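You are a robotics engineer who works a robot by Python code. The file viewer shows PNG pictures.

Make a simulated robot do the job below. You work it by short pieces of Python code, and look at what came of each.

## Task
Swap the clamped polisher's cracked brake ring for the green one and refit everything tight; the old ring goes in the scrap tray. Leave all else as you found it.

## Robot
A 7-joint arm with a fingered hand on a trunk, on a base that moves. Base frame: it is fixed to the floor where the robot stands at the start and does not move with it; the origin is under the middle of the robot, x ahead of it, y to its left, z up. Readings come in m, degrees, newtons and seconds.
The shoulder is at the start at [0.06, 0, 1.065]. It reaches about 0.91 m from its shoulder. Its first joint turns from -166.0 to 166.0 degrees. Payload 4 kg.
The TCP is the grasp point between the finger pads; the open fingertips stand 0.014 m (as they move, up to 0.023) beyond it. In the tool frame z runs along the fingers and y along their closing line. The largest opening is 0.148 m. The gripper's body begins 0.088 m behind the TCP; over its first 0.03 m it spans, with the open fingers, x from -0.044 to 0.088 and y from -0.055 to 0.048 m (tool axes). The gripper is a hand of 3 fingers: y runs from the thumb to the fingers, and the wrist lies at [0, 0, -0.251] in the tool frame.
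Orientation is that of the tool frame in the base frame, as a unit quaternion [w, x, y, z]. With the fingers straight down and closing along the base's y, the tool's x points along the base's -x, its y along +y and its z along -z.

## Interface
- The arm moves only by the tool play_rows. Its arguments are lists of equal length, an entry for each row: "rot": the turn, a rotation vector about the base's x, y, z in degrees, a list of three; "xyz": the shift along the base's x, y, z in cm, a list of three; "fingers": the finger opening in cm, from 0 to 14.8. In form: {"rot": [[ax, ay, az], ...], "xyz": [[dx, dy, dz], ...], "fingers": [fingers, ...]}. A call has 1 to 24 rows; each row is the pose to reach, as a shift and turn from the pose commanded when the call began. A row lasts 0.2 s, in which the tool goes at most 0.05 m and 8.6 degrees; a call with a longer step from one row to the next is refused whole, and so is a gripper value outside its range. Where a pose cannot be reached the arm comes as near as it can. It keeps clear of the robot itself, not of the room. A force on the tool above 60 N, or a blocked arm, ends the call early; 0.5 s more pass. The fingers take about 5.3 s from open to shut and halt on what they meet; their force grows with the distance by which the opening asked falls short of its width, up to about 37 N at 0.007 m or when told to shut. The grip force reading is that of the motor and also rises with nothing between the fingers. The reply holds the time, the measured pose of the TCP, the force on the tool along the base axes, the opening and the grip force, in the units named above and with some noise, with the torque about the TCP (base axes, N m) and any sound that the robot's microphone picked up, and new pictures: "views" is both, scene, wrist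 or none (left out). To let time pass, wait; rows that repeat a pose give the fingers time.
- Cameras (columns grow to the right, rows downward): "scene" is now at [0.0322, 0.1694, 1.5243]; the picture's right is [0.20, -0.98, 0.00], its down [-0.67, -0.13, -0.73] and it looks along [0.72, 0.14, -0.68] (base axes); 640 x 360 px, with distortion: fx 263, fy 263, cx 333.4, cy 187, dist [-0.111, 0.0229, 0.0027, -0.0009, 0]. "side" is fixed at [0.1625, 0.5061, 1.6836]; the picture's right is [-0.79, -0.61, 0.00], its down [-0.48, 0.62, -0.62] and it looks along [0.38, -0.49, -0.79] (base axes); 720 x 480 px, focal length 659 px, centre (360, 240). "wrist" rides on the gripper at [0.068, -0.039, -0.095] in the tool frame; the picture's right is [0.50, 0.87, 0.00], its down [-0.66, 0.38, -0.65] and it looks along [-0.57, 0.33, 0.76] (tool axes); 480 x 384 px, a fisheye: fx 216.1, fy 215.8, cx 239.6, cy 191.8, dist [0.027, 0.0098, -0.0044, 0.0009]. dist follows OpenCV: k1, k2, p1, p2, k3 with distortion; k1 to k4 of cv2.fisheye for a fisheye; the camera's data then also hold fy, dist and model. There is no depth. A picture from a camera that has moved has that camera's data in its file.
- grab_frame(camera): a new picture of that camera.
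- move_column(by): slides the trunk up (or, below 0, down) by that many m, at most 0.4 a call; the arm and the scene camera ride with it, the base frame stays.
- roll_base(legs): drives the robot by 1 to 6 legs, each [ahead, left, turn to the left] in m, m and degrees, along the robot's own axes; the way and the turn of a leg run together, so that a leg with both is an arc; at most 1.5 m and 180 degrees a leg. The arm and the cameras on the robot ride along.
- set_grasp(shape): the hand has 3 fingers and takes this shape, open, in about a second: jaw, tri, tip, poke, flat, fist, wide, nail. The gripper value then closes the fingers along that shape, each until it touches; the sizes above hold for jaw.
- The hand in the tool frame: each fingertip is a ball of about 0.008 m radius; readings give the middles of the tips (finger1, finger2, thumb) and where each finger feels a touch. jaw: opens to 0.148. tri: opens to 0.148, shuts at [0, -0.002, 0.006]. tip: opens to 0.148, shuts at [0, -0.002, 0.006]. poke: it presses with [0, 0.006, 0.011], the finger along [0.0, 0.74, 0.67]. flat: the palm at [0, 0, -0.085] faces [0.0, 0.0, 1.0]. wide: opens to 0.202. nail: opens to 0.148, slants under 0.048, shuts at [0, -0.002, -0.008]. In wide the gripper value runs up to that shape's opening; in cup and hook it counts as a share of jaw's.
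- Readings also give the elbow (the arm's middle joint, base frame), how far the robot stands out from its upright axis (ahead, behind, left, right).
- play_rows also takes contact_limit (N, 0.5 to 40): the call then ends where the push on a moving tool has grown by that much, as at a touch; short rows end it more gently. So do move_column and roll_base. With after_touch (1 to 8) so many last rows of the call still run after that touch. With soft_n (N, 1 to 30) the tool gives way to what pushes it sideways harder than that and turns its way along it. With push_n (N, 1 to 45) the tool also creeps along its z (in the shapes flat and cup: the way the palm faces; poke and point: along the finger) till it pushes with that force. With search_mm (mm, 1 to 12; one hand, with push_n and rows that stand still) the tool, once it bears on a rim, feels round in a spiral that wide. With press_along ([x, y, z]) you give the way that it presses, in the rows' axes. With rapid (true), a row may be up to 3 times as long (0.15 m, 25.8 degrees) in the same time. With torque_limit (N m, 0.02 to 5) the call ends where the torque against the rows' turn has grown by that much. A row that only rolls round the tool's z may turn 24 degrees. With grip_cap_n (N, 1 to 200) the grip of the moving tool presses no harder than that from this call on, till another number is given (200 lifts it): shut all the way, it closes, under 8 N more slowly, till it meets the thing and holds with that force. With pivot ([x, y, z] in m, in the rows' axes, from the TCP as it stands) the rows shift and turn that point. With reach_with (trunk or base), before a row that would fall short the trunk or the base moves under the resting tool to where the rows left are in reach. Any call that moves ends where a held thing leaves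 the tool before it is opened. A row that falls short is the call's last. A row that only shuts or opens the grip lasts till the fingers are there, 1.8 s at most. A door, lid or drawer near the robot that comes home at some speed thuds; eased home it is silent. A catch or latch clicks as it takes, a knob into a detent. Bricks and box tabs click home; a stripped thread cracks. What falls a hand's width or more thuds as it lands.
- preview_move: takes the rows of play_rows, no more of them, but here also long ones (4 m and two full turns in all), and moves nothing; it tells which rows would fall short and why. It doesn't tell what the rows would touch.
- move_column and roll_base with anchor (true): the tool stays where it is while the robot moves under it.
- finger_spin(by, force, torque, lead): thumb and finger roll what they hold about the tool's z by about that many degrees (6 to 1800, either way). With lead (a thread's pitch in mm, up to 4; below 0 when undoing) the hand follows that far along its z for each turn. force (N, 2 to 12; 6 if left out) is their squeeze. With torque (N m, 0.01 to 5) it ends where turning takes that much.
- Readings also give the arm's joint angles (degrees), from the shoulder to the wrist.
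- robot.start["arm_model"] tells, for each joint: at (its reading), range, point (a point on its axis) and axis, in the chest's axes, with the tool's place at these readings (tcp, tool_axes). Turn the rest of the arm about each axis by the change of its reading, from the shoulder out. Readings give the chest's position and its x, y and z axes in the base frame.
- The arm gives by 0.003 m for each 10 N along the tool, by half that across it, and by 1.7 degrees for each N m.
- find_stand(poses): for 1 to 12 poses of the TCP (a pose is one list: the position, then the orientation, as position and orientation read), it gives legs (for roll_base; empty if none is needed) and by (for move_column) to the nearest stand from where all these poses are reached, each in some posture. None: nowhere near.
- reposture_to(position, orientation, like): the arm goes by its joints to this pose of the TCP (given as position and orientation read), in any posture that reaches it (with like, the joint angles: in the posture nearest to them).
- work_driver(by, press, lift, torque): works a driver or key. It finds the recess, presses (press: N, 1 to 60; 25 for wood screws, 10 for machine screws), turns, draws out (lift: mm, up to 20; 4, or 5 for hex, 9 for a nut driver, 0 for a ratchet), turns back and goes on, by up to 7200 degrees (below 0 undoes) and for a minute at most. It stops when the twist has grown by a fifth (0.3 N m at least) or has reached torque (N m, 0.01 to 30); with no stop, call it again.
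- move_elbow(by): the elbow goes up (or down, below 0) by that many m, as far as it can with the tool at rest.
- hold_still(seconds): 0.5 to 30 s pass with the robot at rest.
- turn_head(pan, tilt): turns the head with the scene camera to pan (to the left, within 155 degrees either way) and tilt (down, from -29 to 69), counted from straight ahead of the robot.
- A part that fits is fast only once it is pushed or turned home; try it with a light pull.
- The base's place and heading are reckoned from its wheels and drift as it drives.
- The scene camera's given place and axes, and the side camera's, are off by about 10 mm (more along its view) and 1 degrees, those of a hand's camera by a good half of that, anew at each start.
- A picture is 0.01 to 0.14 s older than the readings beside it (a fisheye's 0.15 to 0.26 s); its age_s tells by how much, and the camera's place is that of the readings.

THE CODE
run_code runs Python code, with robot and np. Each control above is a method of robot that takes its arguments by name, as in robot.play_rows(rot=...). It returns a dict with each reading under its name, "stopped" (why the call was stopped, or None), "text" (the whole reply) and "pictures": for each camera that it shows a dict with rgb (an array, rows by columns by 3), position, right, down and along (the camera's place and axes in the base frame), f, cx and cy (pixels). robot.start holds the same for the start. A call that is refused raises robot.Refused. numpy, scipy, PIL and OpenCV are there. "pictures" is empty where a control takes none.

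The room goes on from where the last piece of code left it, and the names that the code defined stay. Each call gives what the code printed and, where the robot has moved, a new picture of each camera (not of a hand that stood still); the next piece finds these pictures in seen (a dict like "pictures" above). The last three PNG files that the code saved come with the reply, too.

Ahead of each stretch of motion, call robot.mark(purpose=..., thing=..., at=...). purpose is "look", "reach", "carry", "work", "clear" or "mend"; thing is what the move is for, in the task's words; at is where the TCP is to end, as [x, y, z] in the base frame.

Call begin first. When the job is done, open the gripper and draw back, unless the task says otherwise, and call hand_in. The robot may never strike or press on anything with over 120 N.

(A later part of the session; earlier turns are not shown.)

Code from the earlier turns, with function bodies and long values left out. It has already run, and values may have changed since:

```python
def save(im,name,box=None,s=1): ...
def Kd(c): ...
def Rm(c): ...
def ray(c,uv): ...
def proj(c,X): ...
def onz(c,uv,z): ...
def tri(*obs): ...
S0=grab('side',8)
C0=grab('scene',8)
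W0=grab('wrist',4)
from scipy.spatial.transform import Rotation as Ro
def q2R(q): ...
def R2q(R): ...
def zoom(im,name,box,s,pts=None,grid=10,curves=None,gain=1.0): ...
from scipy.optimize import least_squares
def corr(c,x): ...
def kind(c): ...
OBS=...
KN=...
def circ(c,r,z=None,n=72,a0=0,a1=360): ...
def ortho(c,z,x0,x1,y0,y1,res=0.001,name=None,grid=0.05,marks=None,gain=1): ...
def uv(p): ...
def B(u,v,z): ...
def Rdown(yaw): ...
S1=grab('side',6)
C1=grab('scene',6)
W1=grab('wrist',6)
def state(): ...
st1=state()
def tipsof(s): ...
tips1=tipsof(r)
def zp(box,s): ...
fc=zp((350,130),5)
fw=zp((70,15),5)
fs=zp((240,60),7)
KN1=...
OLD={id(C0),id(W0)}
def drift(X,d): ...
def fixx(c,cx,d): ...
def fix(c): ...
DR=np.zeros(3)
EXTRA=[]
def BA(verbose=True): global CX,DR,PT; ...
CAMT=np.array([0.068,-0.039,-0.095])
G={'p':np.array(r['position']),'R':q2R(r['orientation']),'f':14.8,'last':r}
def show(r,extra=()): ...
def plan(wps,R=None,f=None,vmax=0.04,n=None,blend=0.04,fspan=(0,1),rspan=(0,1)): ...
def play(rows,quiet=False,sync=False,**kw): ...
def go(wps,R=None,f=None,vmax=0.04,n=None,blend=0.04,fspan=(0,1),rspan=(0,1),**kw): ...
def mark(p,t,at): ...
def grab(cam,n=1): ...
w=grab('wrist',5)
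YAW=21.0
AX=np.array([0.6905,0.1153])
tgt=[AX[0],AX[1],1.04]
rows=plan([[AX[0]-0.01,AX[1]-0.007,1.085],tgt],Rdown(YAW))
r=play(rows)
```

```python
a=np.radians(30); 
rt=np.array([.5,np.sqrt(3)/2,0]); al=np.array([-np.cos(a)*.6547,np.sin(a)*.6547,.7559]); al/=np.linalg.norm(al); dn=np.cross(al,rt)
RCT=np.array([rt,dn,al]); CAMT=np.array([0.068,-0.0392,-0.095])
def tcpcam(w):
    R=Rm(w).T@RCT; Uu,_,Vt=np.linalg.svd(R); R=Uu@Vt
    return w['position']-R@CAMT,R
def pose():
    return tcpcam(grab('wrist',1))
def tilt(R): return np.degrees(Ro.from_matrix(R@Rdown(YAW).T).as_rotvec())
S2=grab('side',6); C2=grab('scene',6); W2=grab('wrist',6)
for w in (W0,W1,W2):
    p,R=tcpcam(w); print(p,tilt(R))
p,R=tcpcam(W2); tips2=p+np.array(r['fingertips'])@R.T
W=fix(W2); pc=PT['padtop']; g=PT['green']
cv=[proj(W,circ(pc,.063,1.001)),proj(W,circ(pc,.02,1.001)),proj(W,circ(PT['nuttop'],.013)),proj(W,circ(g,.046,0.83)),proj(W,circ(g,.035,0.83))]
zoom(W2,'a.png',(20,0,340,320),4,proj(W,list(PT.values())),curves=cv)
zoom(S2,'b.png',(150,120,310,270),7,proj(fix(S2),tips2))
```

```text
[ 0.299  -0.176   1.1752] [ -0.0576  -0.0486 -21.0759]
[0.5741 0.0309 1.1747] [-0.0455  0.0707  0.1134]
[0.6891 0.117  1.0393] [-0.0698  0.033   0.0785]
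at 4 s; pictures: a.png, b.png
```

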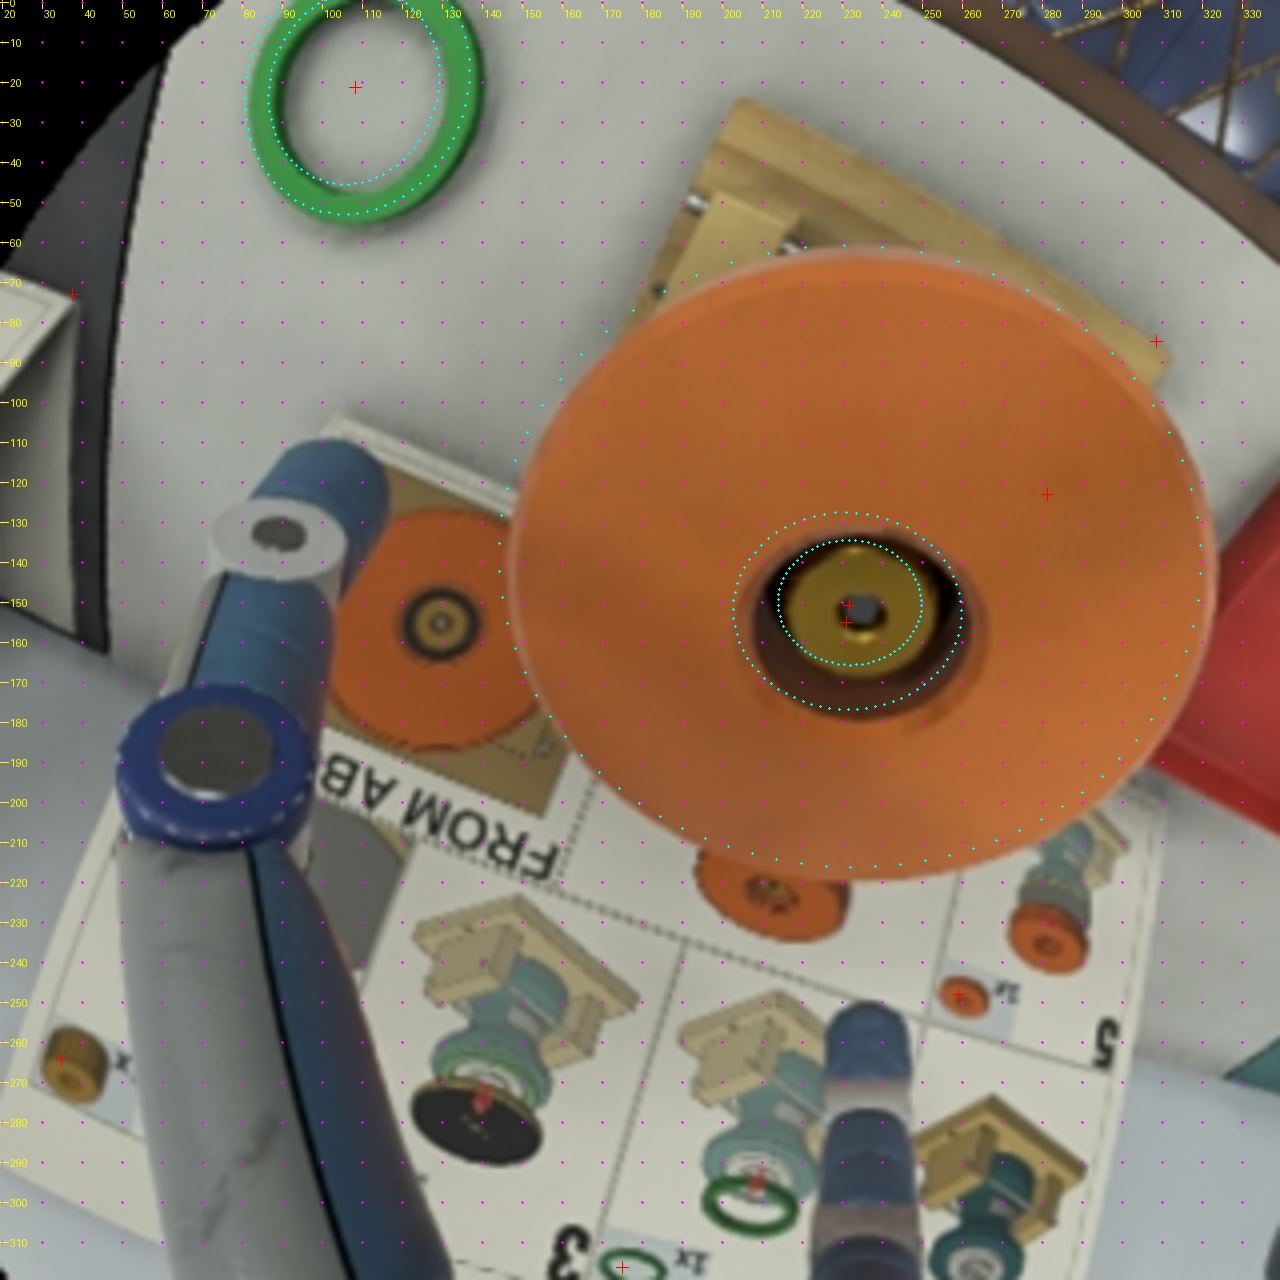

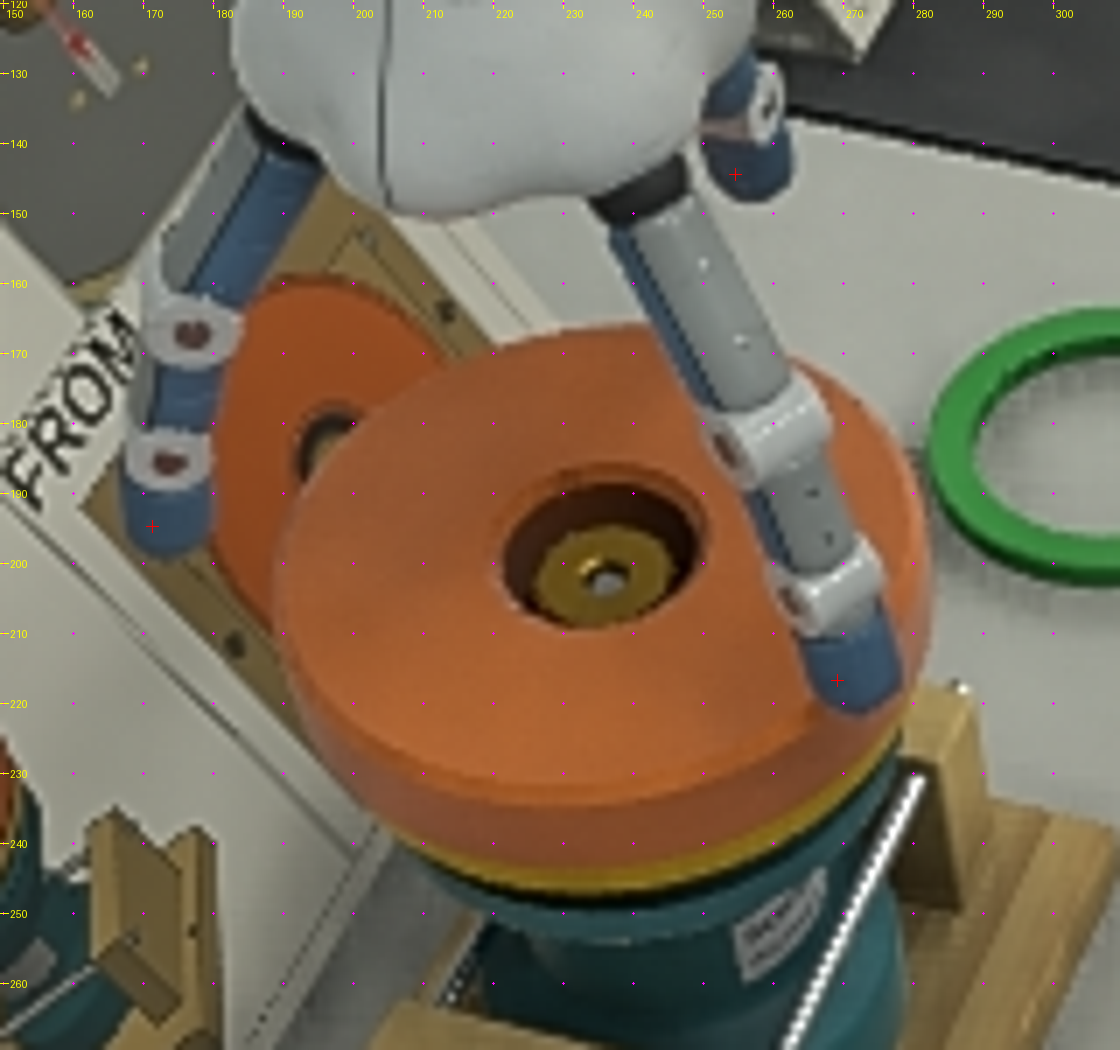

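```python
fw=zp((20,0),4); fs=zp((150,120),7)
OBS['nuticon']+=[(W2,fw(75,1065))]
OBS['padicon']+=[(W2,fw(964,997))]
OBS['ringicon']+=[(W2,fw(633,1271))]
OBS['T_leafBL']+=[(W2,fw(78,299))]
OBS['nuttop']+=[(W2,fw(862,614))]
OBS['padtop']+=[(W2,fw(862,634))]
KN1+=[(S2,tips2[0],fs(855,670)),(S2,tips2[1],fs(165,517)),(S2,tips2[2],fs(752,163))]
BA()
pc=PT['padtop']
ims=[]
for c,box,s in ((S0,(185,190,290,260),12),(C0,(368,150,420,196),16),(W0,(240,250,290,296),16)):
    F=fix(c)
    cv=[proj(F,circ(pc,rr,pc[2]+dz,a0=100,a1=270,n=30)) for rr,dz in ((.061,0),(.064,-.003),(.064,-.025),(.061,-.033),(.057,-.037),(.057,-.045))]
    zoom(c,'z%d.png'%len(ims),box,s,curves=cv); ims.append(1)
```

```text
[[-0.0074  0.0029 -0.0066 -0.0008 -0.0094 -0.0035]
 [ 0.0093  0.0139  0.0052  0.0063  0.0132 -0.0023]
 [-0.0099 -0.007  -0.0063  0.0022 -0.0004  0.0017]] [0.0005 0.0015 0.0074] 38.99036128914648
cardTR [0.9892 0.0341 1.0847] [0.0028 0.0016 0.002 ] [[0.1, 0.0], [-0.4, 0.0], [-0.0, -0.3], [0.1, -0.6]]
nuticon [0.9607 0.0478 1.0471] [0.0023 0.0013 0.0015] [[-0.1, 0.2], [0.1, 0.5], [0.2, -0.2], [-0.4, -0.2], [-0.9, 0.1]]
padicon [0.7936 0.3063 0.9326] [0.0014 0.0012 0.0014] [[0.0, 0.1], [0.3, 0.1], [-0.0, 0.0], [0.1, 0.1], [0.2, 0.4], [-0.1, -0.1]]
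ringicon [0.8898 0.2355 1.0472] [0.0017 0.0011 0.0012] [[0.1, 0.1], [0.0, -0.1], [0.1, -0.1], [-0.0, -0.0], [0.5, 0.4], [-0.4, -0.1]]
green [ 0.7467 -0.0874  0.824 ] [0.002  0.0012 0.0025] [[0.3, -0.0], [0.2, 0.2], [0.1, 0.0], [-0.4, -0.3], [-0.2, 0.1]]
T_corner [ 0.6854 -0.2127  0.8199] [0.0019 0.0016 0.0022] [[-0.1, -0.1], [-0.1, -0.0], [0.6, 0.3], [0.4, 0.0], [0.0, -0.2]]
T_leafBL [ 0.902  -0.1589  0.8205] [0.0025 0.0017 0.0022] [[-0.2, -0.1], [0.4, 0.3], [-0.0, -0.3], [-0.9, -0.1], [0.1, 0.5], [-0.3, -0.4]]
T_boardFL [0.5976 0.1731 0.8209] [0.0012 0.0011 0.002 ] [[0.1, 0.1], [-0.4, 0.1], [-0.2, 0.1], [-0.2, -0.2], [-0.3, -0.3]]
padtop [0.69   0.1182 1.0025] [0.0008 0.0006 0.0012] [[0.2, 0.3], [0.6, 0.0], [0.1, 0.1], [-0.1, -0.5], [0.4, 1.1], [-0.2, -0.2]]
leafc [ 0.7294 -0.3294  0.8828] [0.0041 0.0047 0.005 ] [[-0.0, 0.1], [0.1, -0.1]]
stamp [ 0.8213 -0.4526  0.8763] [0.0054 0.0062 0.0057] [[0.0, -0.0], [-0.0, 0.0]]
screw [0.663  0.1919 0.84  ] [0.0026 0.0015 0.0039] [[-0.0, -0.1], [-0.0, 0.1], [-0.2, 0.1]]
nuttop [0.6905 0.1188 0.9942] [0.0009 0.0007 0.0013] [[-0.4, -0.3], [-0.1, 0.1], [0.6, -0.0], [-0.1, -0.1]]
[[-0.5, -0.3], [1.6, -0.5], [-0.7, 0.5], [0.9, 0.3], [0.1, 0.9], [1.3, 1.2], [0.9, -1.4], [1.1, -1.4], [-1.7, 0.0], [0.4, -0.6], [-0.8, 0.4]]
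at 4 s; pictures: z0.png, z1.png, z2.png
```

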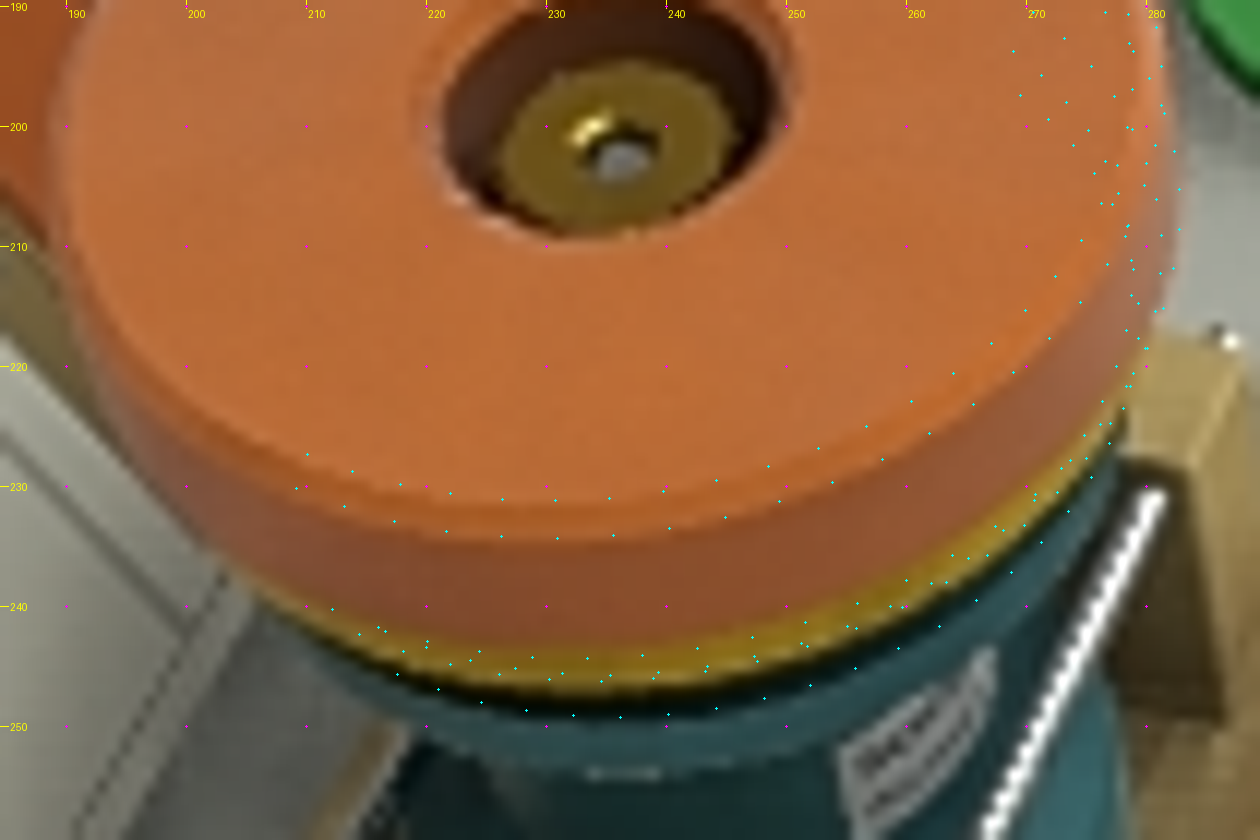

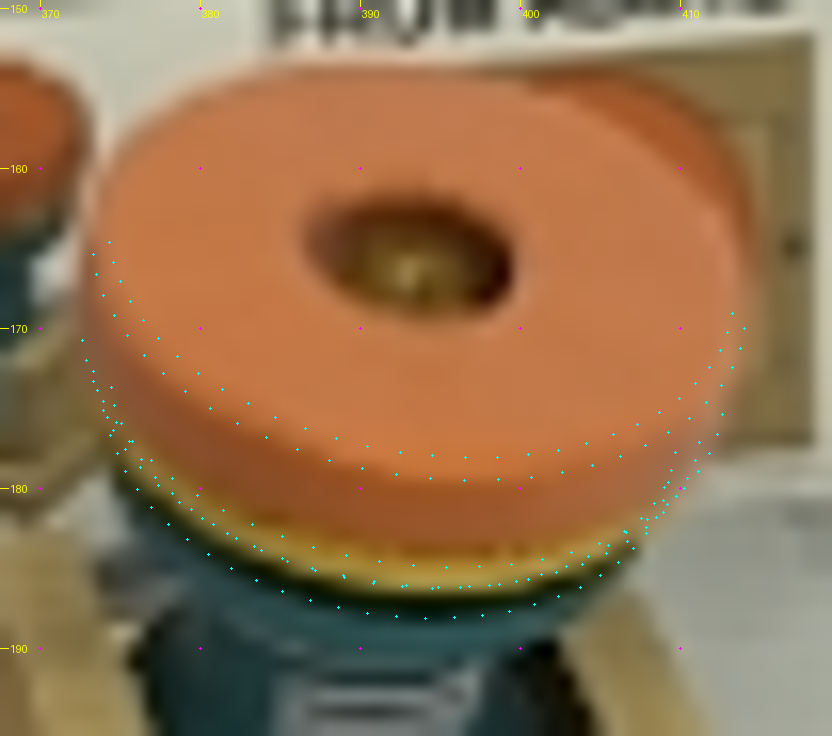

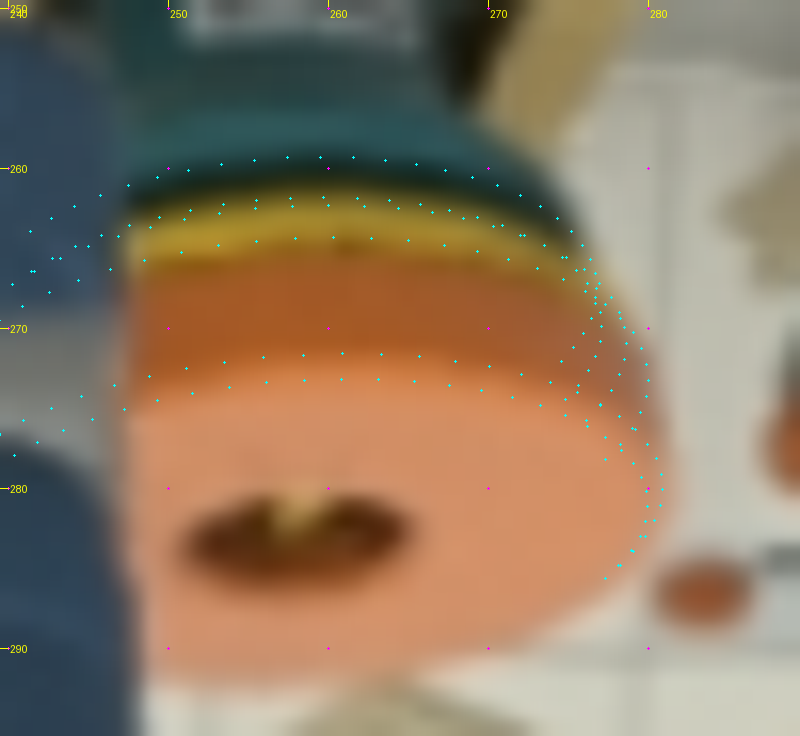

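```python
tgt=G['p']+np.array([0.0008,0.0015,-0.040])
mark('reach','foam pad',tgt)
r=go([tgt],f=14.2,vmax=0.02)
def grip(f,cap=None,n=1,**kw):
    if cap is not None: kw['grip_cap_n']=cap
    return play(dict(rot=[[0,0,0]]*n,xyz=[[0,0,0]]*n,fingers=[f]*n),**kw)
r=grip(11.5,30)
def cen(r):
    T=np.array(r['fingertips']); A=np.c_[2*T[:,:2],np.ones(3)]; s=np.linalg.solve(A,(T[:,:2]**2).sum(1))
    return s[:2],np.sqrt(s[2]+s[0]**2+s[1]**2),T[:,2].mean()
print(cen(r),pose()[0]); print(r['text'])
```

```text
stopped None; position [0.6908, 0.1168, 0.9996]; orientation [-0.001, -0.182, 0.983, 0.0]; ft_force [0.3, 0.1, -0.3]; torque [-0.01, 0.03, 0.01]; opening 0.1404; gripper_force 0.2; fingertips [[0.0675, 0.0387, 0.0063], [-0.0679, 0.0384, 0.0053], [0.0001, -0.0772, 0.0066]]; 
  >> joints allow a turn about the tool's z of: [270.0, -120.0]
  cmd [0.6913 0.1168 1.    ]
stopped None; position [0.6897, 0.1174, 1.0003]; orientation [-0.002, -0.183, 0.983, -0.001]; ft_force [0.1, 0.0, 2.1]; torque [-0.07, 0.0, -0.02]; opening 0.1283; gripper_force 29.9; fingertips [[0.0597, 0.0339, 0.0087], [-0.0614, 0.0368, 0.0069], [0.0002, -0.0693, 0.0072]]; 
  >> mean force: [0.18, 0.02, 0.91]
  >> touch: [[0.0547, 0.0333, 0.007], [-0.0594, 0.0337, 0.0062], [-0.0011, -0.0652, 0.0048]]
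  >> joints allow a turn about the tool's z of: [270.0, -120.0]
  cmd [0.6913 0.1168 1.    ]
(array([-0.0017,  0.0005]), np.float64(0.06986378437496889), np.float64(0.0076)) [0.6908 0.1169 1.0017]
time: 6.7
position: [0.6897, 0.1174, 1.0003]
orientation: [-0.002, -0.183, 0.983, -0.001]
ft_force: [0.1, 0.0, 2.1]
mean force: [0.18, 0.02, 0.91]
torque: [-0.07, 0.0, -0.02]
opening: 0.1283
gripper_force: 29.9
shape: jaw
fingertips: [[0.0597, 0.0339, 0.0087], [-0.0614, 0.0368, 0.0069], [0.0002, -0.0693, 0.0072]]
touch: [[0.0547, 0.0333, 0.007], [-0.0594, 0.0337, 0.0062], [-0.0011, -0.0652, 0.0048]]
joint angles: [-103.7, -27.4, -108.4, 108.4, -28.8, 65.4, -83.9]
elbow: [0.4118, -0.0077, 1.358]
joints allow a turn about the tool's z of: [270.0, -120.0]
trunk travel left (down, up): [-0.5, 0.09]
robot x, y, heading: [0.232, 0.0854, 20.8]
stands out: [0.518, 0.338, 0.338, 0.314]
chest position: [0.2308, 0.0857, 1.0648]
chest axes: [[0.9329, 0.3602, 0.0001], [-0.3602, 0.9329, 0.0], [-0.0001, 0.0, 1.0]]
head pan, tilt: [11.3, 42.9]
at 7 s; pictures: scene, wrist, side
```

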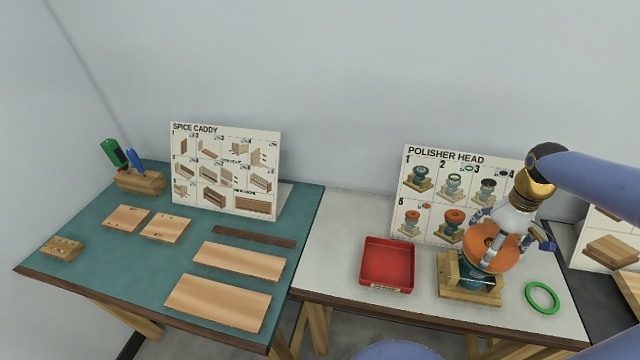

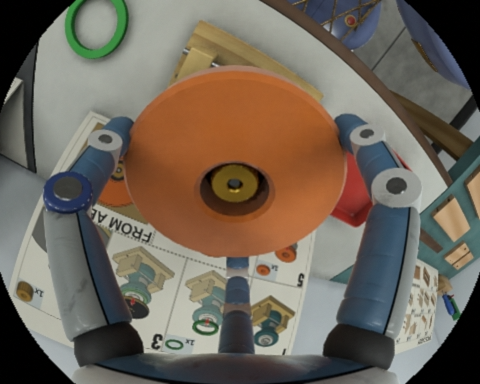

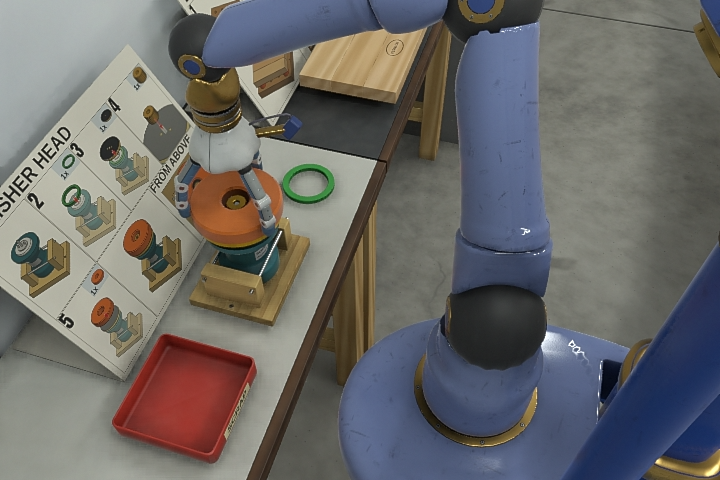

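```python
Wpad=grab('wrist',4); Spad=grab('side',4); PADGRIP=G['p'].copy(); padgripr=r
tgt=G['p']+np.array([0,0,0.03])
mark('work','foam pad',tgt)
r=go([tgt],vmax=0.005,contact_limit=30); print(cen(r))
```

```text
stopped None; position [0.6924, 0.1162, 1.0289]; orientation [0.0, -0.183, 0.983, 0.001]; ft_force [0.4, -0.6, 0.0]; torque [-0.01, 0.01, -0.02]; opening 0.1284; gripper_force 30.1; fingertips [[0.0589, 0.0347, 0.0083], [-0.063, 0.0365, 0.0076], [0.0, -0.0697, 0.0066]]; 
  >> touch: [[0.0547, 0.0329, 0.0077], [-0.0608, 0.0328, 0.0067], [-0.0008, -0.066, 0.0045]]
  >> joints allow a turn about the tool's z of: [270.0, -120.0]
  >> heard: pop
  cmd [0.6913 0.1168 1.03  ]
(array([-0.0026,  0.0006]), np.float64(0.07031032098174661), np.float64(0.0075))
at 9 s; pictures: scene, wrist, side
```

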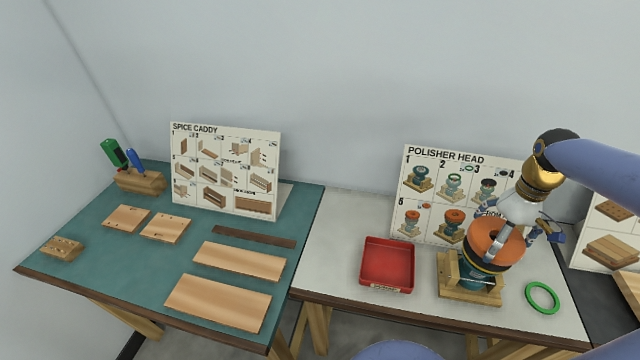

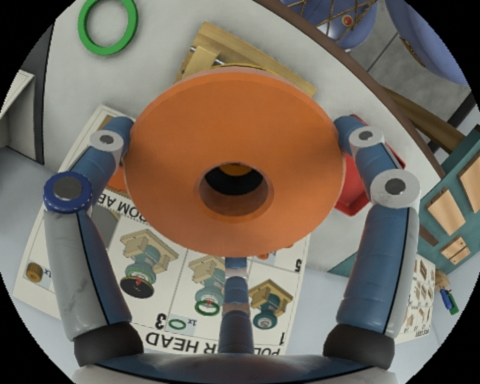

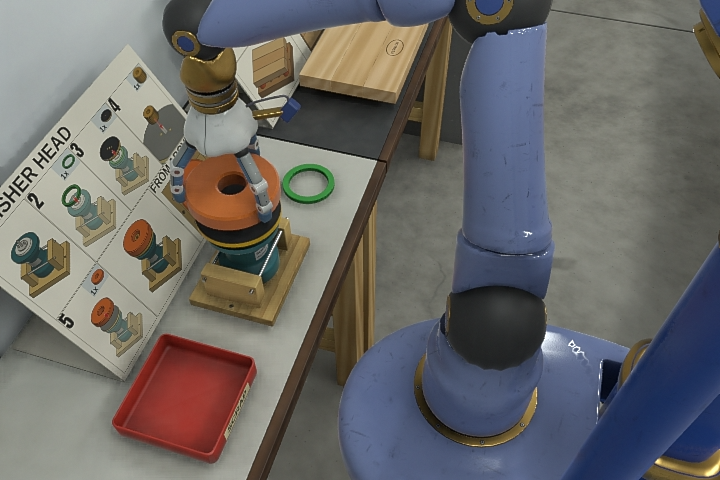

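```python
ZT=0.821
PADP=B(.812,.272,ZT); PLP=B(.655,.277,ZT)
ortho(fix(C1),ZT,0.35,1.0,-0.3,0.7,name='a.png',marks=[circ(PADP,.064),circ(PLP,.061),circ(PADP,.091,n=3,a0=YAW-90,a1=YAW+270),circ(PLP,.088,n=3,a0=YAW-90,a1=YAW+270)])
wps=[G['p']+[0,0,0.02],B(.73,.17,1.04),PADP+[0,0,0.15],PADP+[0,0,0.0225+0.012]]
rows=plan(wps,blend=0.06); print(len(rows['xyz']),robot.preview_move(**rows)['text'])
```

```text
17 would fall short: row 12, 13, 14, 15, 16, 17 (row 12: joint 1 at its end (1 is at the shoulder); short by 0.011 m and 1.0 degrees; another posture of the arm reaches the last pose; with reach_with the robot looks for a place from which the rows are in reach)
fingertips at the last pose, as now bent (base frame): [[0.603, 0.545, 0.847], [0.716, 0.591, 0.849], [0.695, 0.469, 0.849]]
at 9 s; pictures: scene, wrist, side, a.png
```

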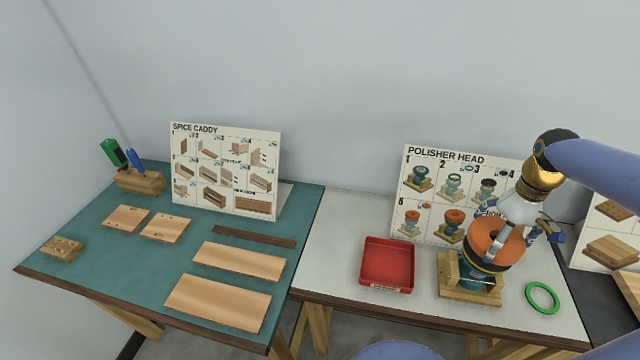

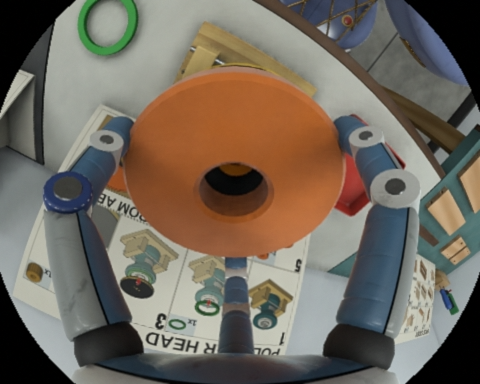

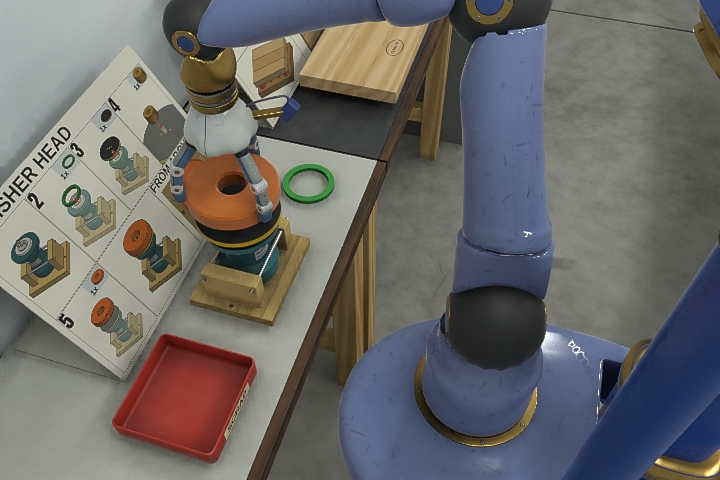

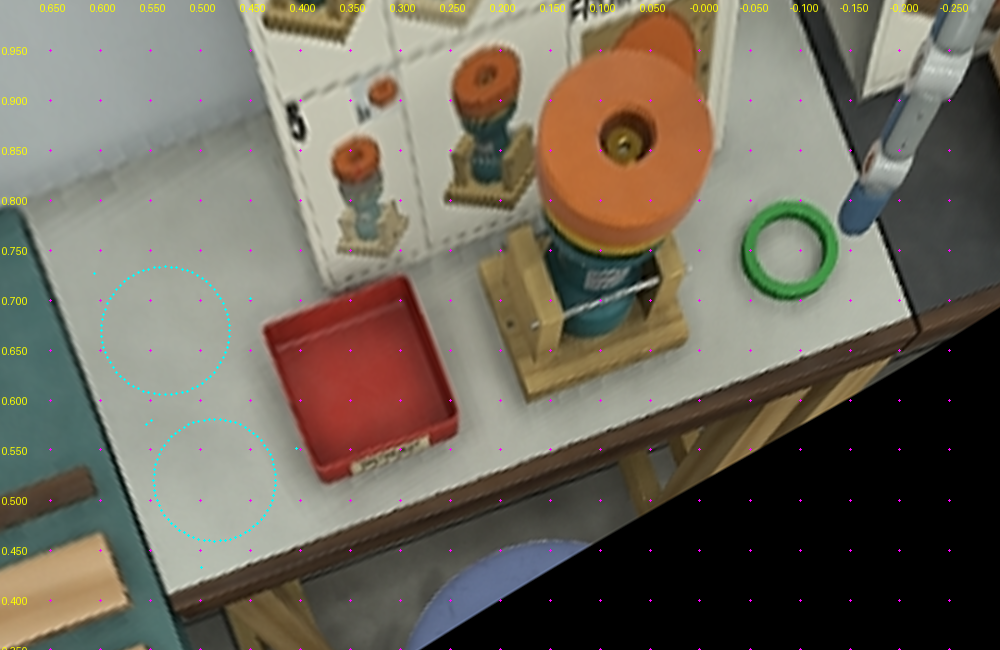

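```python
AM=robot.start['arm_model']; A0=np.array(AM['at']); AP=np.array(AM['point']); AA=np.array(AM['axis']); AA/=np.linalg.norm(AA,axis=1)[:,None]
CH_p=np.array([0.231,0.087,1.0643]); CH_R=Ro.from_euler('z',21.12,degrees=True).as_matrix()
def FK(q):
    R=np.eye(3); t=np.zeros(3); pts=[]
    for i in range(7):
        pts.append(CH_p+CH_R@(R@AP[i]+t))
        Ri=Ro.from_rotvec(AA[i]*np.radians(q[i]-A0[i])).as_matrix(); ti=AP[i]-Ri@AP[i]
        t=R@ti+t; R=R@Ri
    return CH_p+CH_R@(R@np.array(AM['tcp'])+t), CH_R@R@np.array(AM['tool_axes']).T, np.array(pts)
q0=np.array(r['joint angles']); print(q0,FK(q0)[0],r['position'])
def IK(p,R,q0,j3=None):
    lo,hi=np.array(AM['range']).T
    def f(q):
        a,b,_=FK(q); e=np.r_[(a-p)*1000,np.degrees(Ro.from_matrix(b@R.T).as_rotvec())*3,(q-q0)*1e-3]
        return e if j3 is None else np.r_[e,q[2]-j3]
    s=least_squares(f,np.clip(q0,lo+1,hi-1),bounds=(lo,hi)); return s.x,s.cost
for tp in (B(.72,.2,1.06),B(.76,.25,1.06)):
  for j3 in (-40,-20,0,20):
    q1,c=IK(tp,Rdown(YAW),np.array([-30,25,0,90,0,75,-90.]),j3)
    print(uv(tp),q1.round(1),round(c,3))
    for t in np.linspace(0,1,9):
        p,R,pts=FK(q0+(q1-q0)*t); print('   ',uv(p),tilt(R).round(0),uv(pts[3]))
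```

```text
[-101.5  -26.  -105.6  105.2  -26.7   69.5  -85.7] [0.6921 0.1161 1.0296] [0.6924, 0.1162, 1.0289]
[0.72 0.2  1.06] [-54.8  21.8 -40.   89.7  14.4  73.8 -77.1] 0.001
    [ 0.6899 -0.1288  1.0296] [ 0. -0.  0.] [ 0.375  -0.1417  1.3627]
    [ 0.7001 -0.1021  1.0789] [ 1. -5. -2.] [ 0.3567 -0.1113  1.3791]
    [ 0.7068 -0.0673  1.1177] [ 2. -9. -2.] [ 0.3445 -0.0774  1.3911]
    [ 0.7118 -0.0258  1.1434] [  2. -11.  -2.] [ 0.3391 -0.0414  1.3985]
    [0.716  0.0201 1.1542] [  2. -12.  -2.] [ 0.3407 -0.0049  1.4012]
    [0.7198 0.0679 1.1497] [  1. -11.  -1.] [0.3494 0.0304 1.3993]
    [0.7224 0.115  1.1308] [ 1. -9. -1.] [0.3645 0.0631 1.3927]
    [0.723  0.1594 1.0998] [ 0. -5. -0.] [0.3854 0.0916 1.3818]
    [0.72 0.2  1.06] [-0.  0.  0.] [0.411  0.1148 1.3668]
[0.72 0.2  1.06] [-40.   18.8 -20.   89.7   6.6  72.7 -70.9] 0.0
    [ 0.6899 -0.1288  1.0296] [ 0. -0.  0.] [ 0.375  -0.1417  1.3627]
    [ 0.7017 -0.1027  1.0838] [ 1. -6. -2.] [ 0.3532 -0.1134  1.3789]
    [ 0.7089 -0.0678  1.1262] [  2. -11.  -2.] [ 0.339  -0.0808  1.3908]
    [ 0.7141 -0.0255  1.1532] [  2. -14.  -2.] [ 0.3333 -0.0459  1.3984]
    [0.7186 0.0213 1.1627] [  1. -15.  -2.] [ 0.3362 -0.0111  1.4015]
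    [0.7226 0.0695 1.1552] [  0. -14.  -1.] [0.3476 0.0214 1.4001]
    [0.7252 0.1163 1.1326] [ -0. -11.  -0.] [0.3665 0.0496 1.3945]
    [0.7248 0.16   1.099 ] [-0. -6.  0.] [0.3916 0.0717 1.3851]
    [0.72 0.2  1.06] [0. 0. 0.] [0.4213 0.0864 1.3721]
[0.72 0.2  1.06] [-24.4  17.9  -0.   89.7   0.   72.4 -65.5] 0.0
    [ 0.6899 -0.1288  1.0296] [ 0. -0.  0.] [ 0.375  -0.1417  1.3627]
    [ 0.7026 -0.1034  1.0896] [ 1. -7. -2.] [ 0.3493 -0.114   1.3792]
    [ 0.7097 -0.068   1.1358] [  1. -13.  -2.] [ 0.333  -0.081   1.3913]
    [ 0.7148 -0.0245  1.1634] [  0. -16.  -2.] [ 0.3272 -0.0455  1.3989]
    [0.7197 0.0236 1.1706] [ -1. -17.  -2.] [ 0.3322 -0.011   1.4018]
    [0.7244 0.0723 1.1585] [ -1. -16.  -1.] [0.3471 0.0195 1.4003]
    [0.7272 0.1185 1.1314] [ -2. -13.  -0.] [0.3702 0.0432 1.3947]
    [0.7261 0.161  1.0958] [-2. -7.  0.] [0.3993 0.0581 1.3856]
    [0.72 0.2  1.06] [0. 0. 0.] [0.4317 0.0627 1.3735]
[0.72 0.2  1.06] [ -8.8  18.8  20.   89.7  -6.6  72.7 -60.1] 0.001
    [ 0.6899 -0.1288  1.0296] [ 0. -0.  0.] [ 0.375  -0.1417  1.3627]
    [ 0.7031 -0.104   1.096 ] [ 1. -8. -2.] [ 0.3452 -0.1133  1.38  ]
    [ 0.7098 -0.0677  1.1457] [  0. -15.  -2.] [ 0.3272 -0.0782  1.3924]
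    [ 0.715  -0.0222  1.1728] [ -1. -18.  -2.] [ 0.3224 -0.0409  1.3998]
    [0.7207 0.0275 1.1756] [ -3. -20.  -1.] [ 0.3305 -0.0059  1.4021]
    [0.7263 0.0764 1.1573] [ -4. -18.  -0.] [0.35   0.0225 1.3997]
    [0.7292 0.1215 1.125 ] [ -4. -14.   0.] [0.3778 0.0408 1.3934]
    [0.7271 0.1624 1.0888] [-3. -8.  1.] [0.4103 0.0469 1.3839]
    [0.72 0.2  1.06] [0. 0. 0.] [0.4435 0.0397 1.3721]
[0.76 0.25 1.06] [-52.3  33.1 -40.   73.8  20.8  80.3 -76.3] 0.002
    [ 0.6899 -0.1288  1.0296] [ 0. -0.  0.] [ 0.375  -0.1417  1.3627]
    [ 0.7053 -0.1047  1.0935] [ 1. -6. -3.] [ 0.3552 -0.1039  1.3819]
    [ 0.7163 -0.0673  1.1447] [  1. -11.  -4.] [ 0.3436 -0.0616  1.3947]
    [ 0.7255 -0.0187  1.1785] [  1. -14.  -5.] [ 0.3409 -0.0172  1.4007]
    [0.7348 0.0373 1.1919] [  1. -16.  -4.] [0.3475 0.0269 1.3998]
    [0.7443 0.0959 1.1842] [  1. -15.  -3.] [0.3629 0.0682 1.392 ]
    [0.753  0.1529 1.1568] [  0. -12.  -1.] [0.386  0.1046 1.3777]
    [0.7589 0.2048 1.1135] [-0. -7. -0.] [0.4154 0.1342 1.3573]
    [0.76 0.25 1.06] [ 0. -0.  0.] [0.4492 0.1555 1.3313]
[0.76 0.25 1.06] [-40.4  29.5 -20.   73.8   9.9  78.4 -69. ] 0.001
    [ 0.6899 -0.1288  1.0296] [ 0. -0.  0.] [ 0.375  -0.1417  1.3627]
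    [ 0.708  -0.1044  1.0982] [ 1. -8. -3.] [ 0.3527 -0.106   1.3816]
    [ 0.72   -0.0659  1.1524] [  1. -13.  -4.] [ 0.3399 -0.0654  1.3943]
    [ 0.7296 -0.0158  1.1865] [  0. -17.  -4.] [ 0.3376 -0.0228  1.4006]
    [0.7392 0.0414 1.1976] [ -0. -19.  -3.] [0.346  0.0189 1.4004]
    [0.7488 0.1002 1.1858] [ -1. -18.  -2.] [0.3644 0.0566 1.3938]
    [0.7569 0.1561 1.1545] [ -1. -14.  -0.] [0.3912 0.0879 1.3813]
    [0.7611 0.2063 1.1099] [-1. -8.  0.] [0.4244 0.1106 1.3633]
    [0.76 0.25 1.06] [ 0. -0.  0.] [0.4617 0.1234 1.3406]
[0.76 0.25 1.06] [-27.5  28.4  -0.   73.8   0.   77.8 -62.4] 0.001
    [ 0.6899 -0.1288  1.0296] [ 0. -0.  0.] [ 0.375  -0.1417  1.3627]
    [ 0.7097 -0.1044  1.1038] [ 0. -9. -2.] [ 0.3496 -0.1065  1.3818]
    [ 0.7219 -0.0643  1.1613] [ -0. -16.  -3.] [ 0.3357 -0.0657  1.3947]
    [ 0.7317 -0.0118  1.1951] [ -1. -20.  -3.] [ 0.3342 -0.0229  1.4009]
    [0.7418 0.0472 1.2025] [ -2. -21.  -2.] [0.3453 0.0178 1.4005]
    [0.7519 0.1063 1.1851] [ -3. -20.  -1.] [0.3676 0.0525 1.3939]
    [0.7596 0.1608 1.149 ] [ -4. -16.   0.] [0.3988 0.0783 1.3816]
    [0.7625 0.2086 1.1036] [-3. -9.  1.] [0.4359 0.0929 1.3644]
    [0.76 0.25 1.06] [ 0. -0.  0.] [0.4756 0.0952 1.3433]
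[0.76 0.25 1.06] [-14.6  29.5  20.   73.8  -9.9  78.4 -55.7] 0.001
    [ 0.6899 -0.1288  1.0296] [ 0. -0.  0.] [ 0.375  -0.1417  1.3627]
    [ 0.7107 -0.1041  1.1101] [ -0. -10.  -2.] [ 0.3465 -0.1054  1.3826]
    [ 0.7228 -0.0617  1.1706] [ -2. -18.  -3.] [ 0.3317 -0.0625  1.3956]
    [ 0.7329 -0.0059  1.2027] [ -4. -22.  -2.] [ 0.3321 -0.0181  1.4014]
    [0.7439 0.0554 1.2042] [ -6. -24.  -1.] [0.3471 0.0224 1.4001]
    [0.7547 0.1146 1.1793] [ -7. -22.   0.] [0.3745 0.0541 1.3923]
    [0.7619 0.1672 1.1379] [ -7. -17.   1.] [0.4106 0.0735 1.379 ]
    [0.7632 0.2121 1.0934] [-4. -9.  1.] [0.4512 0.0784 1.3614]
    [0.76 0.25 1.06] [0. 0. 0.] [0.4918 0.0681 1.3406]
at 9 s; pictures: none, as the robot has not moved
```

```python
tp=B(.785,.262,0.99)
q1,c=IK(tp,Rdown(YAW),np.array([-30,25,0,90,0,75,-90.]),-15)
print(q1.round(1),c,[uv(FK(q0+(q1-q0)*t)[0]) for t in np.linspace(0,1,6)])
mark('carry','foam pad',PADP+[0,0,0.0225])
r=robot.reposture_to(position=tp.tolist(),orientation=R2q(Rdown(YAW)),like=q1.tolist()); show(r,('joint angles','chest position'))
G['p']=tp.copy(); G['R']=Rdown(YAW)
if not r['stopped'] and r['opening']>0.12:
    rows=plan([PADP+[0,0,0.10],PADP+[0,0,0.0225+0.010]]); pv=robot.preview_move(**rows)['text']; print(pv)
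    if pv.startswith('every'):
        r=play(rows); print(r['joint angles'])
```

```text
[-36.6  36.6 -15.   73.9   9.4  70.7 -68.5] 0.0006157473709289777 [array([ 0.6899, -0.1288,  1.0296]), array([ 0.7222, -0.0794,  1.1379]), array([0.7454, 0.0065, 1.1904]), array([0.7693, 0.1054, 1.1712]), array([0.7864, 0.1931, 1.0926]), array([0.785, 0.262, 0.99 ])]
Traceback (most recent call last):
  File "code18", line 6, in <module>
    r=robot.reposture_to(position=tp.tolist(),orientation=R2q(Rdown(YAW)),like=q1.tolist()); show(r,('joint angles','chest position'))
Refused: it found no way there; nothing moved
at 9 s; pictures: scene, wrist, side
```

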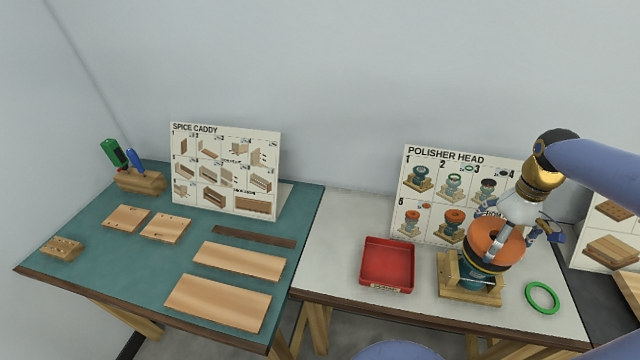

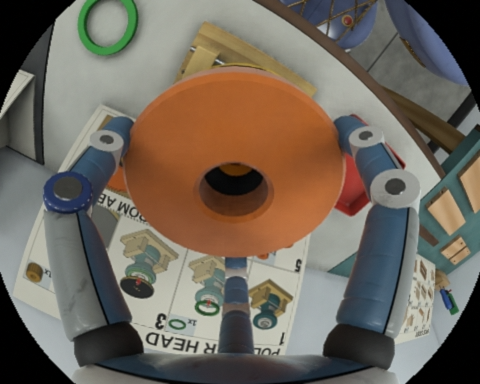

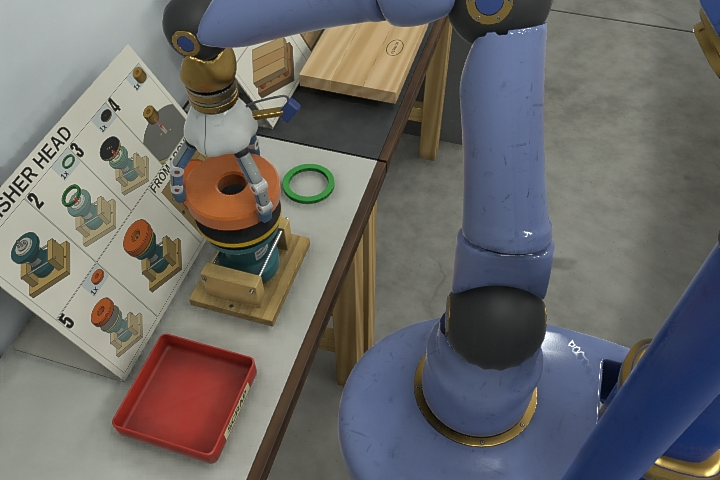

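```python
ok=False
for tp,j3 in ((B(.72,.2,1.05),-20),(B(.72,.2,1.06),-40),(B(.69,.1,1.07),-25),(B(.68,.0,1.07),-25)):
    q1,c=IK(tp,Rdown(YAW),np.array([-30,25,0,90,0,75,-90.]),j3)
    try:
        r=robot.reposture_to(position=tp.tolist(),orientation=R2q(Rdown(YAW)),like=q1.tolist()); ok=True; break
    except robot.Refused as e: print(uv(tp),e)
if ok:
    print(uv(tp)); show(r,('joint angles','chest position'))
    G['p']=tp.copy(); G['R']=Rdown(YAW)
    if not r['stopped'] and r['opening']>0.12:
        rows=plan([PADP+[0,0,0.13],PADP+[0,0,0.0225+0.010]],blend=0.06); pv=robot.preview_move(**rows)['text']; print(pv)
        if pv.startswith('every'):
            r=play(rows); print(r['joint angles'])
```

```text
[0.72 0.2  1.05] it found no way there; nothing moved
[0.72 0.2  1.06] it found no way there; nothing moved
[0.69 0.1  1.07] it found no way there; nothing moved
[0.68 0.   1.07] it found no way there; nothing moved
at 9 s; pictures: scene, wrist, side
```

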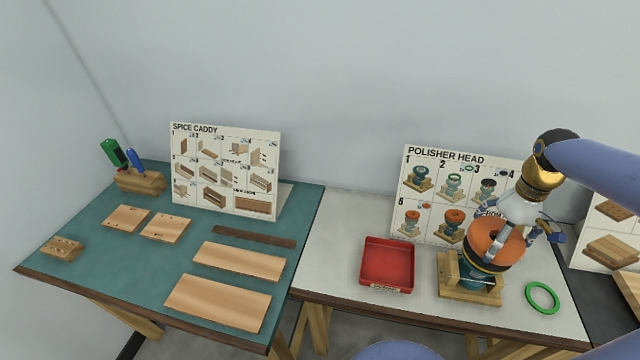

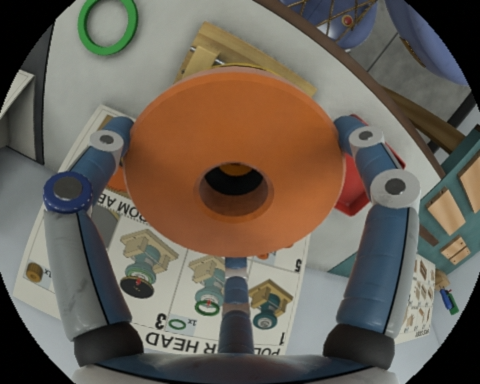

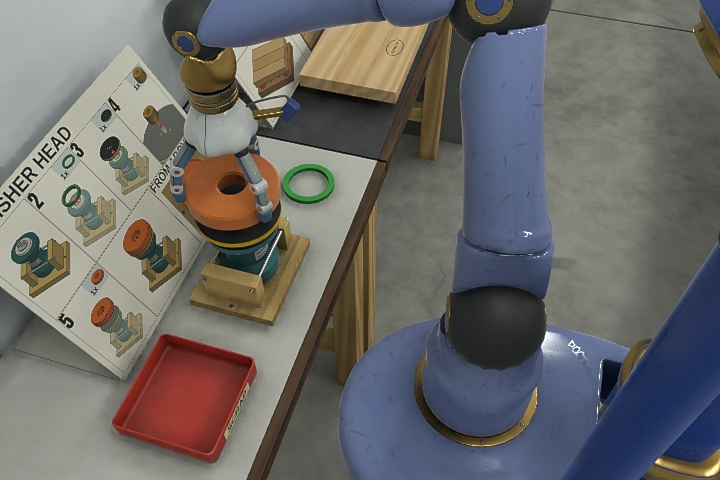

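```python
for (u,v) in ((.812,.272),(.79,.265),(.775,.27),(.655,.277),(.635,.275),(.688,.10)):
  for mid in ((.73,.17,1.04),(.64,.15,1.06)):
    P_=B(u,v,ZT)
    wps=[G['p']+[0,0,0.02],B(*mid),P_+[0,0,0.15],P_+[0,0,0.016]]
    rows=plan(wps,blend=0.06,n=24); print((u,v),mid,robot.preview_move(**rows)['text'].split('\n')[0][:200])
for P_ in (PADP,PLP):
    for j3 in (-145,-135,-125,-115,-105):
        q,c=IK(P_+[0,0,.02],Rdown(YAW),np.array([-150,-50,-130,70,-30,60,-70.]),j3); print(q.round(0),round(c,2),uv(FK(q)[2][3]))
```

```text
(0.812, 0.272) (0.73, 0.17, 1.04) would fall short: row 17, 18, 19, 20, 21, 22, 23, 24 (row 17: joint 1 at its end (1 is at the shoulder); short by 0.025 m and 0.0 degrees; another posture of the arm reaches the last pose; with reach_
(0.812, 0.272) (0.64, 0.15, 1.06) would fall short: row 17, 18, 19, 20, 21, 22, 23, 24 (row 17: joint 1 at its end (1 is at the shoulder); short by 0.011 m and 0.0 degrees; another posture of the arm reaches the last pose; with reach_
(0.79, 0.265) (0.73, 0.17, 1.04) would fall short: row 17, 18, 19, 20, 21, 22, 23, 24 (row 17: joint 1 at its end (1 is at the shoulder); short by 0.008 m and 0.0 degrees; another posture of the arm reaches the last pose; with reach_
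(0.79, 0.265) (0.64, 0.15, 1.06) would fall short: row 18, 19, 20, 21, 22, 23, 24 (row 18: joint 1 at its end (1 is at the shoulder); short by 0.019 m and 1.0 degrees; another posture of the arm reaches the last pose; with reach_with
(0.775, 0.27) (0.73, 0.17, 1.04) would fall short: row 17, 18, 19, 20, 21, 22, 23, 24 (row 17: joint 1 at its end (1 is at the shoulder); short by 0.005 m and 0.0 degrees; another posture of the arm reaches the last pose; with reach_
(0.775, 0.27) (0.64, 0.15, 1.06) would fall short: row 18, 19, 20, 21, 22, 23, 24 (row 18: joint 1 at its end (1 is at the shoulder); short by 0.017 m and 0.0 degrees; another posture of the arm reaches the last pose; with reach_with
(0.655, 0.277) (0.73, 0.17, 1.04) every row is in reach
(0.655, 0.277) (0.64, 0.15, 1.06) every row is in reach
(0.635, 0.275) (0.73, 0.17, 1.04) every row is in reach
(0.635, 0.275) (0.64, 0.15, 1.06) every row is in reach
(0.688, 0.1) (0.73, 0.17, 1.04) every row is in reach
(0.688, 0.1) (0.64, 0.15, 1.06) every row is in reach
[-164.  -69. -111.   87.  -66.   63.  -27.] 1098.61 [ 0.623  -0.0459  1.1749]
[-164.  -71. -108.   86.  -69.   66.  -26.] 792.96 [ 0.6266 -0.0463  1.1639]
[-164.  -74. -105.   85.  -72.   70.  -25.] 558.74 [ 0.6303 -0.0467  1.1508]
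[-164.  -77. -101.   84.  -76.   74.  -24.] 391.21 [ 0.634  -0.0471  1.1353]
[-164.  -80.  -97.   84.  -80.   78.  -23.] 284.71 [ 0.6374 -0.0475  1.1171]
[-164.  -56. -112.  113.  -62.   54.   -8.] 714.58 [ 0.5921 -0.038   1.242 ]
[-164.  -58. -110.  113.  -64.   57.   -6.] 428.77 [ 0.5983 -0.0392  1.2313]
[-164.  -61. -108.  112.  -67.   61.   -4.] 220.93 [ 0.6054 -0.0406  1.218 ]
[-164.  -65. -105.  111.  -70.   66.   -2.] 86.67 [ 0.6135 -0.0422  1.2004]
[-164.  -70. -101.  110.  -74.   72.   -0.] 18.4 [ 0.6232 -0.0442  1.1752]
at 9 s; pictures: scene, wrist, side
```

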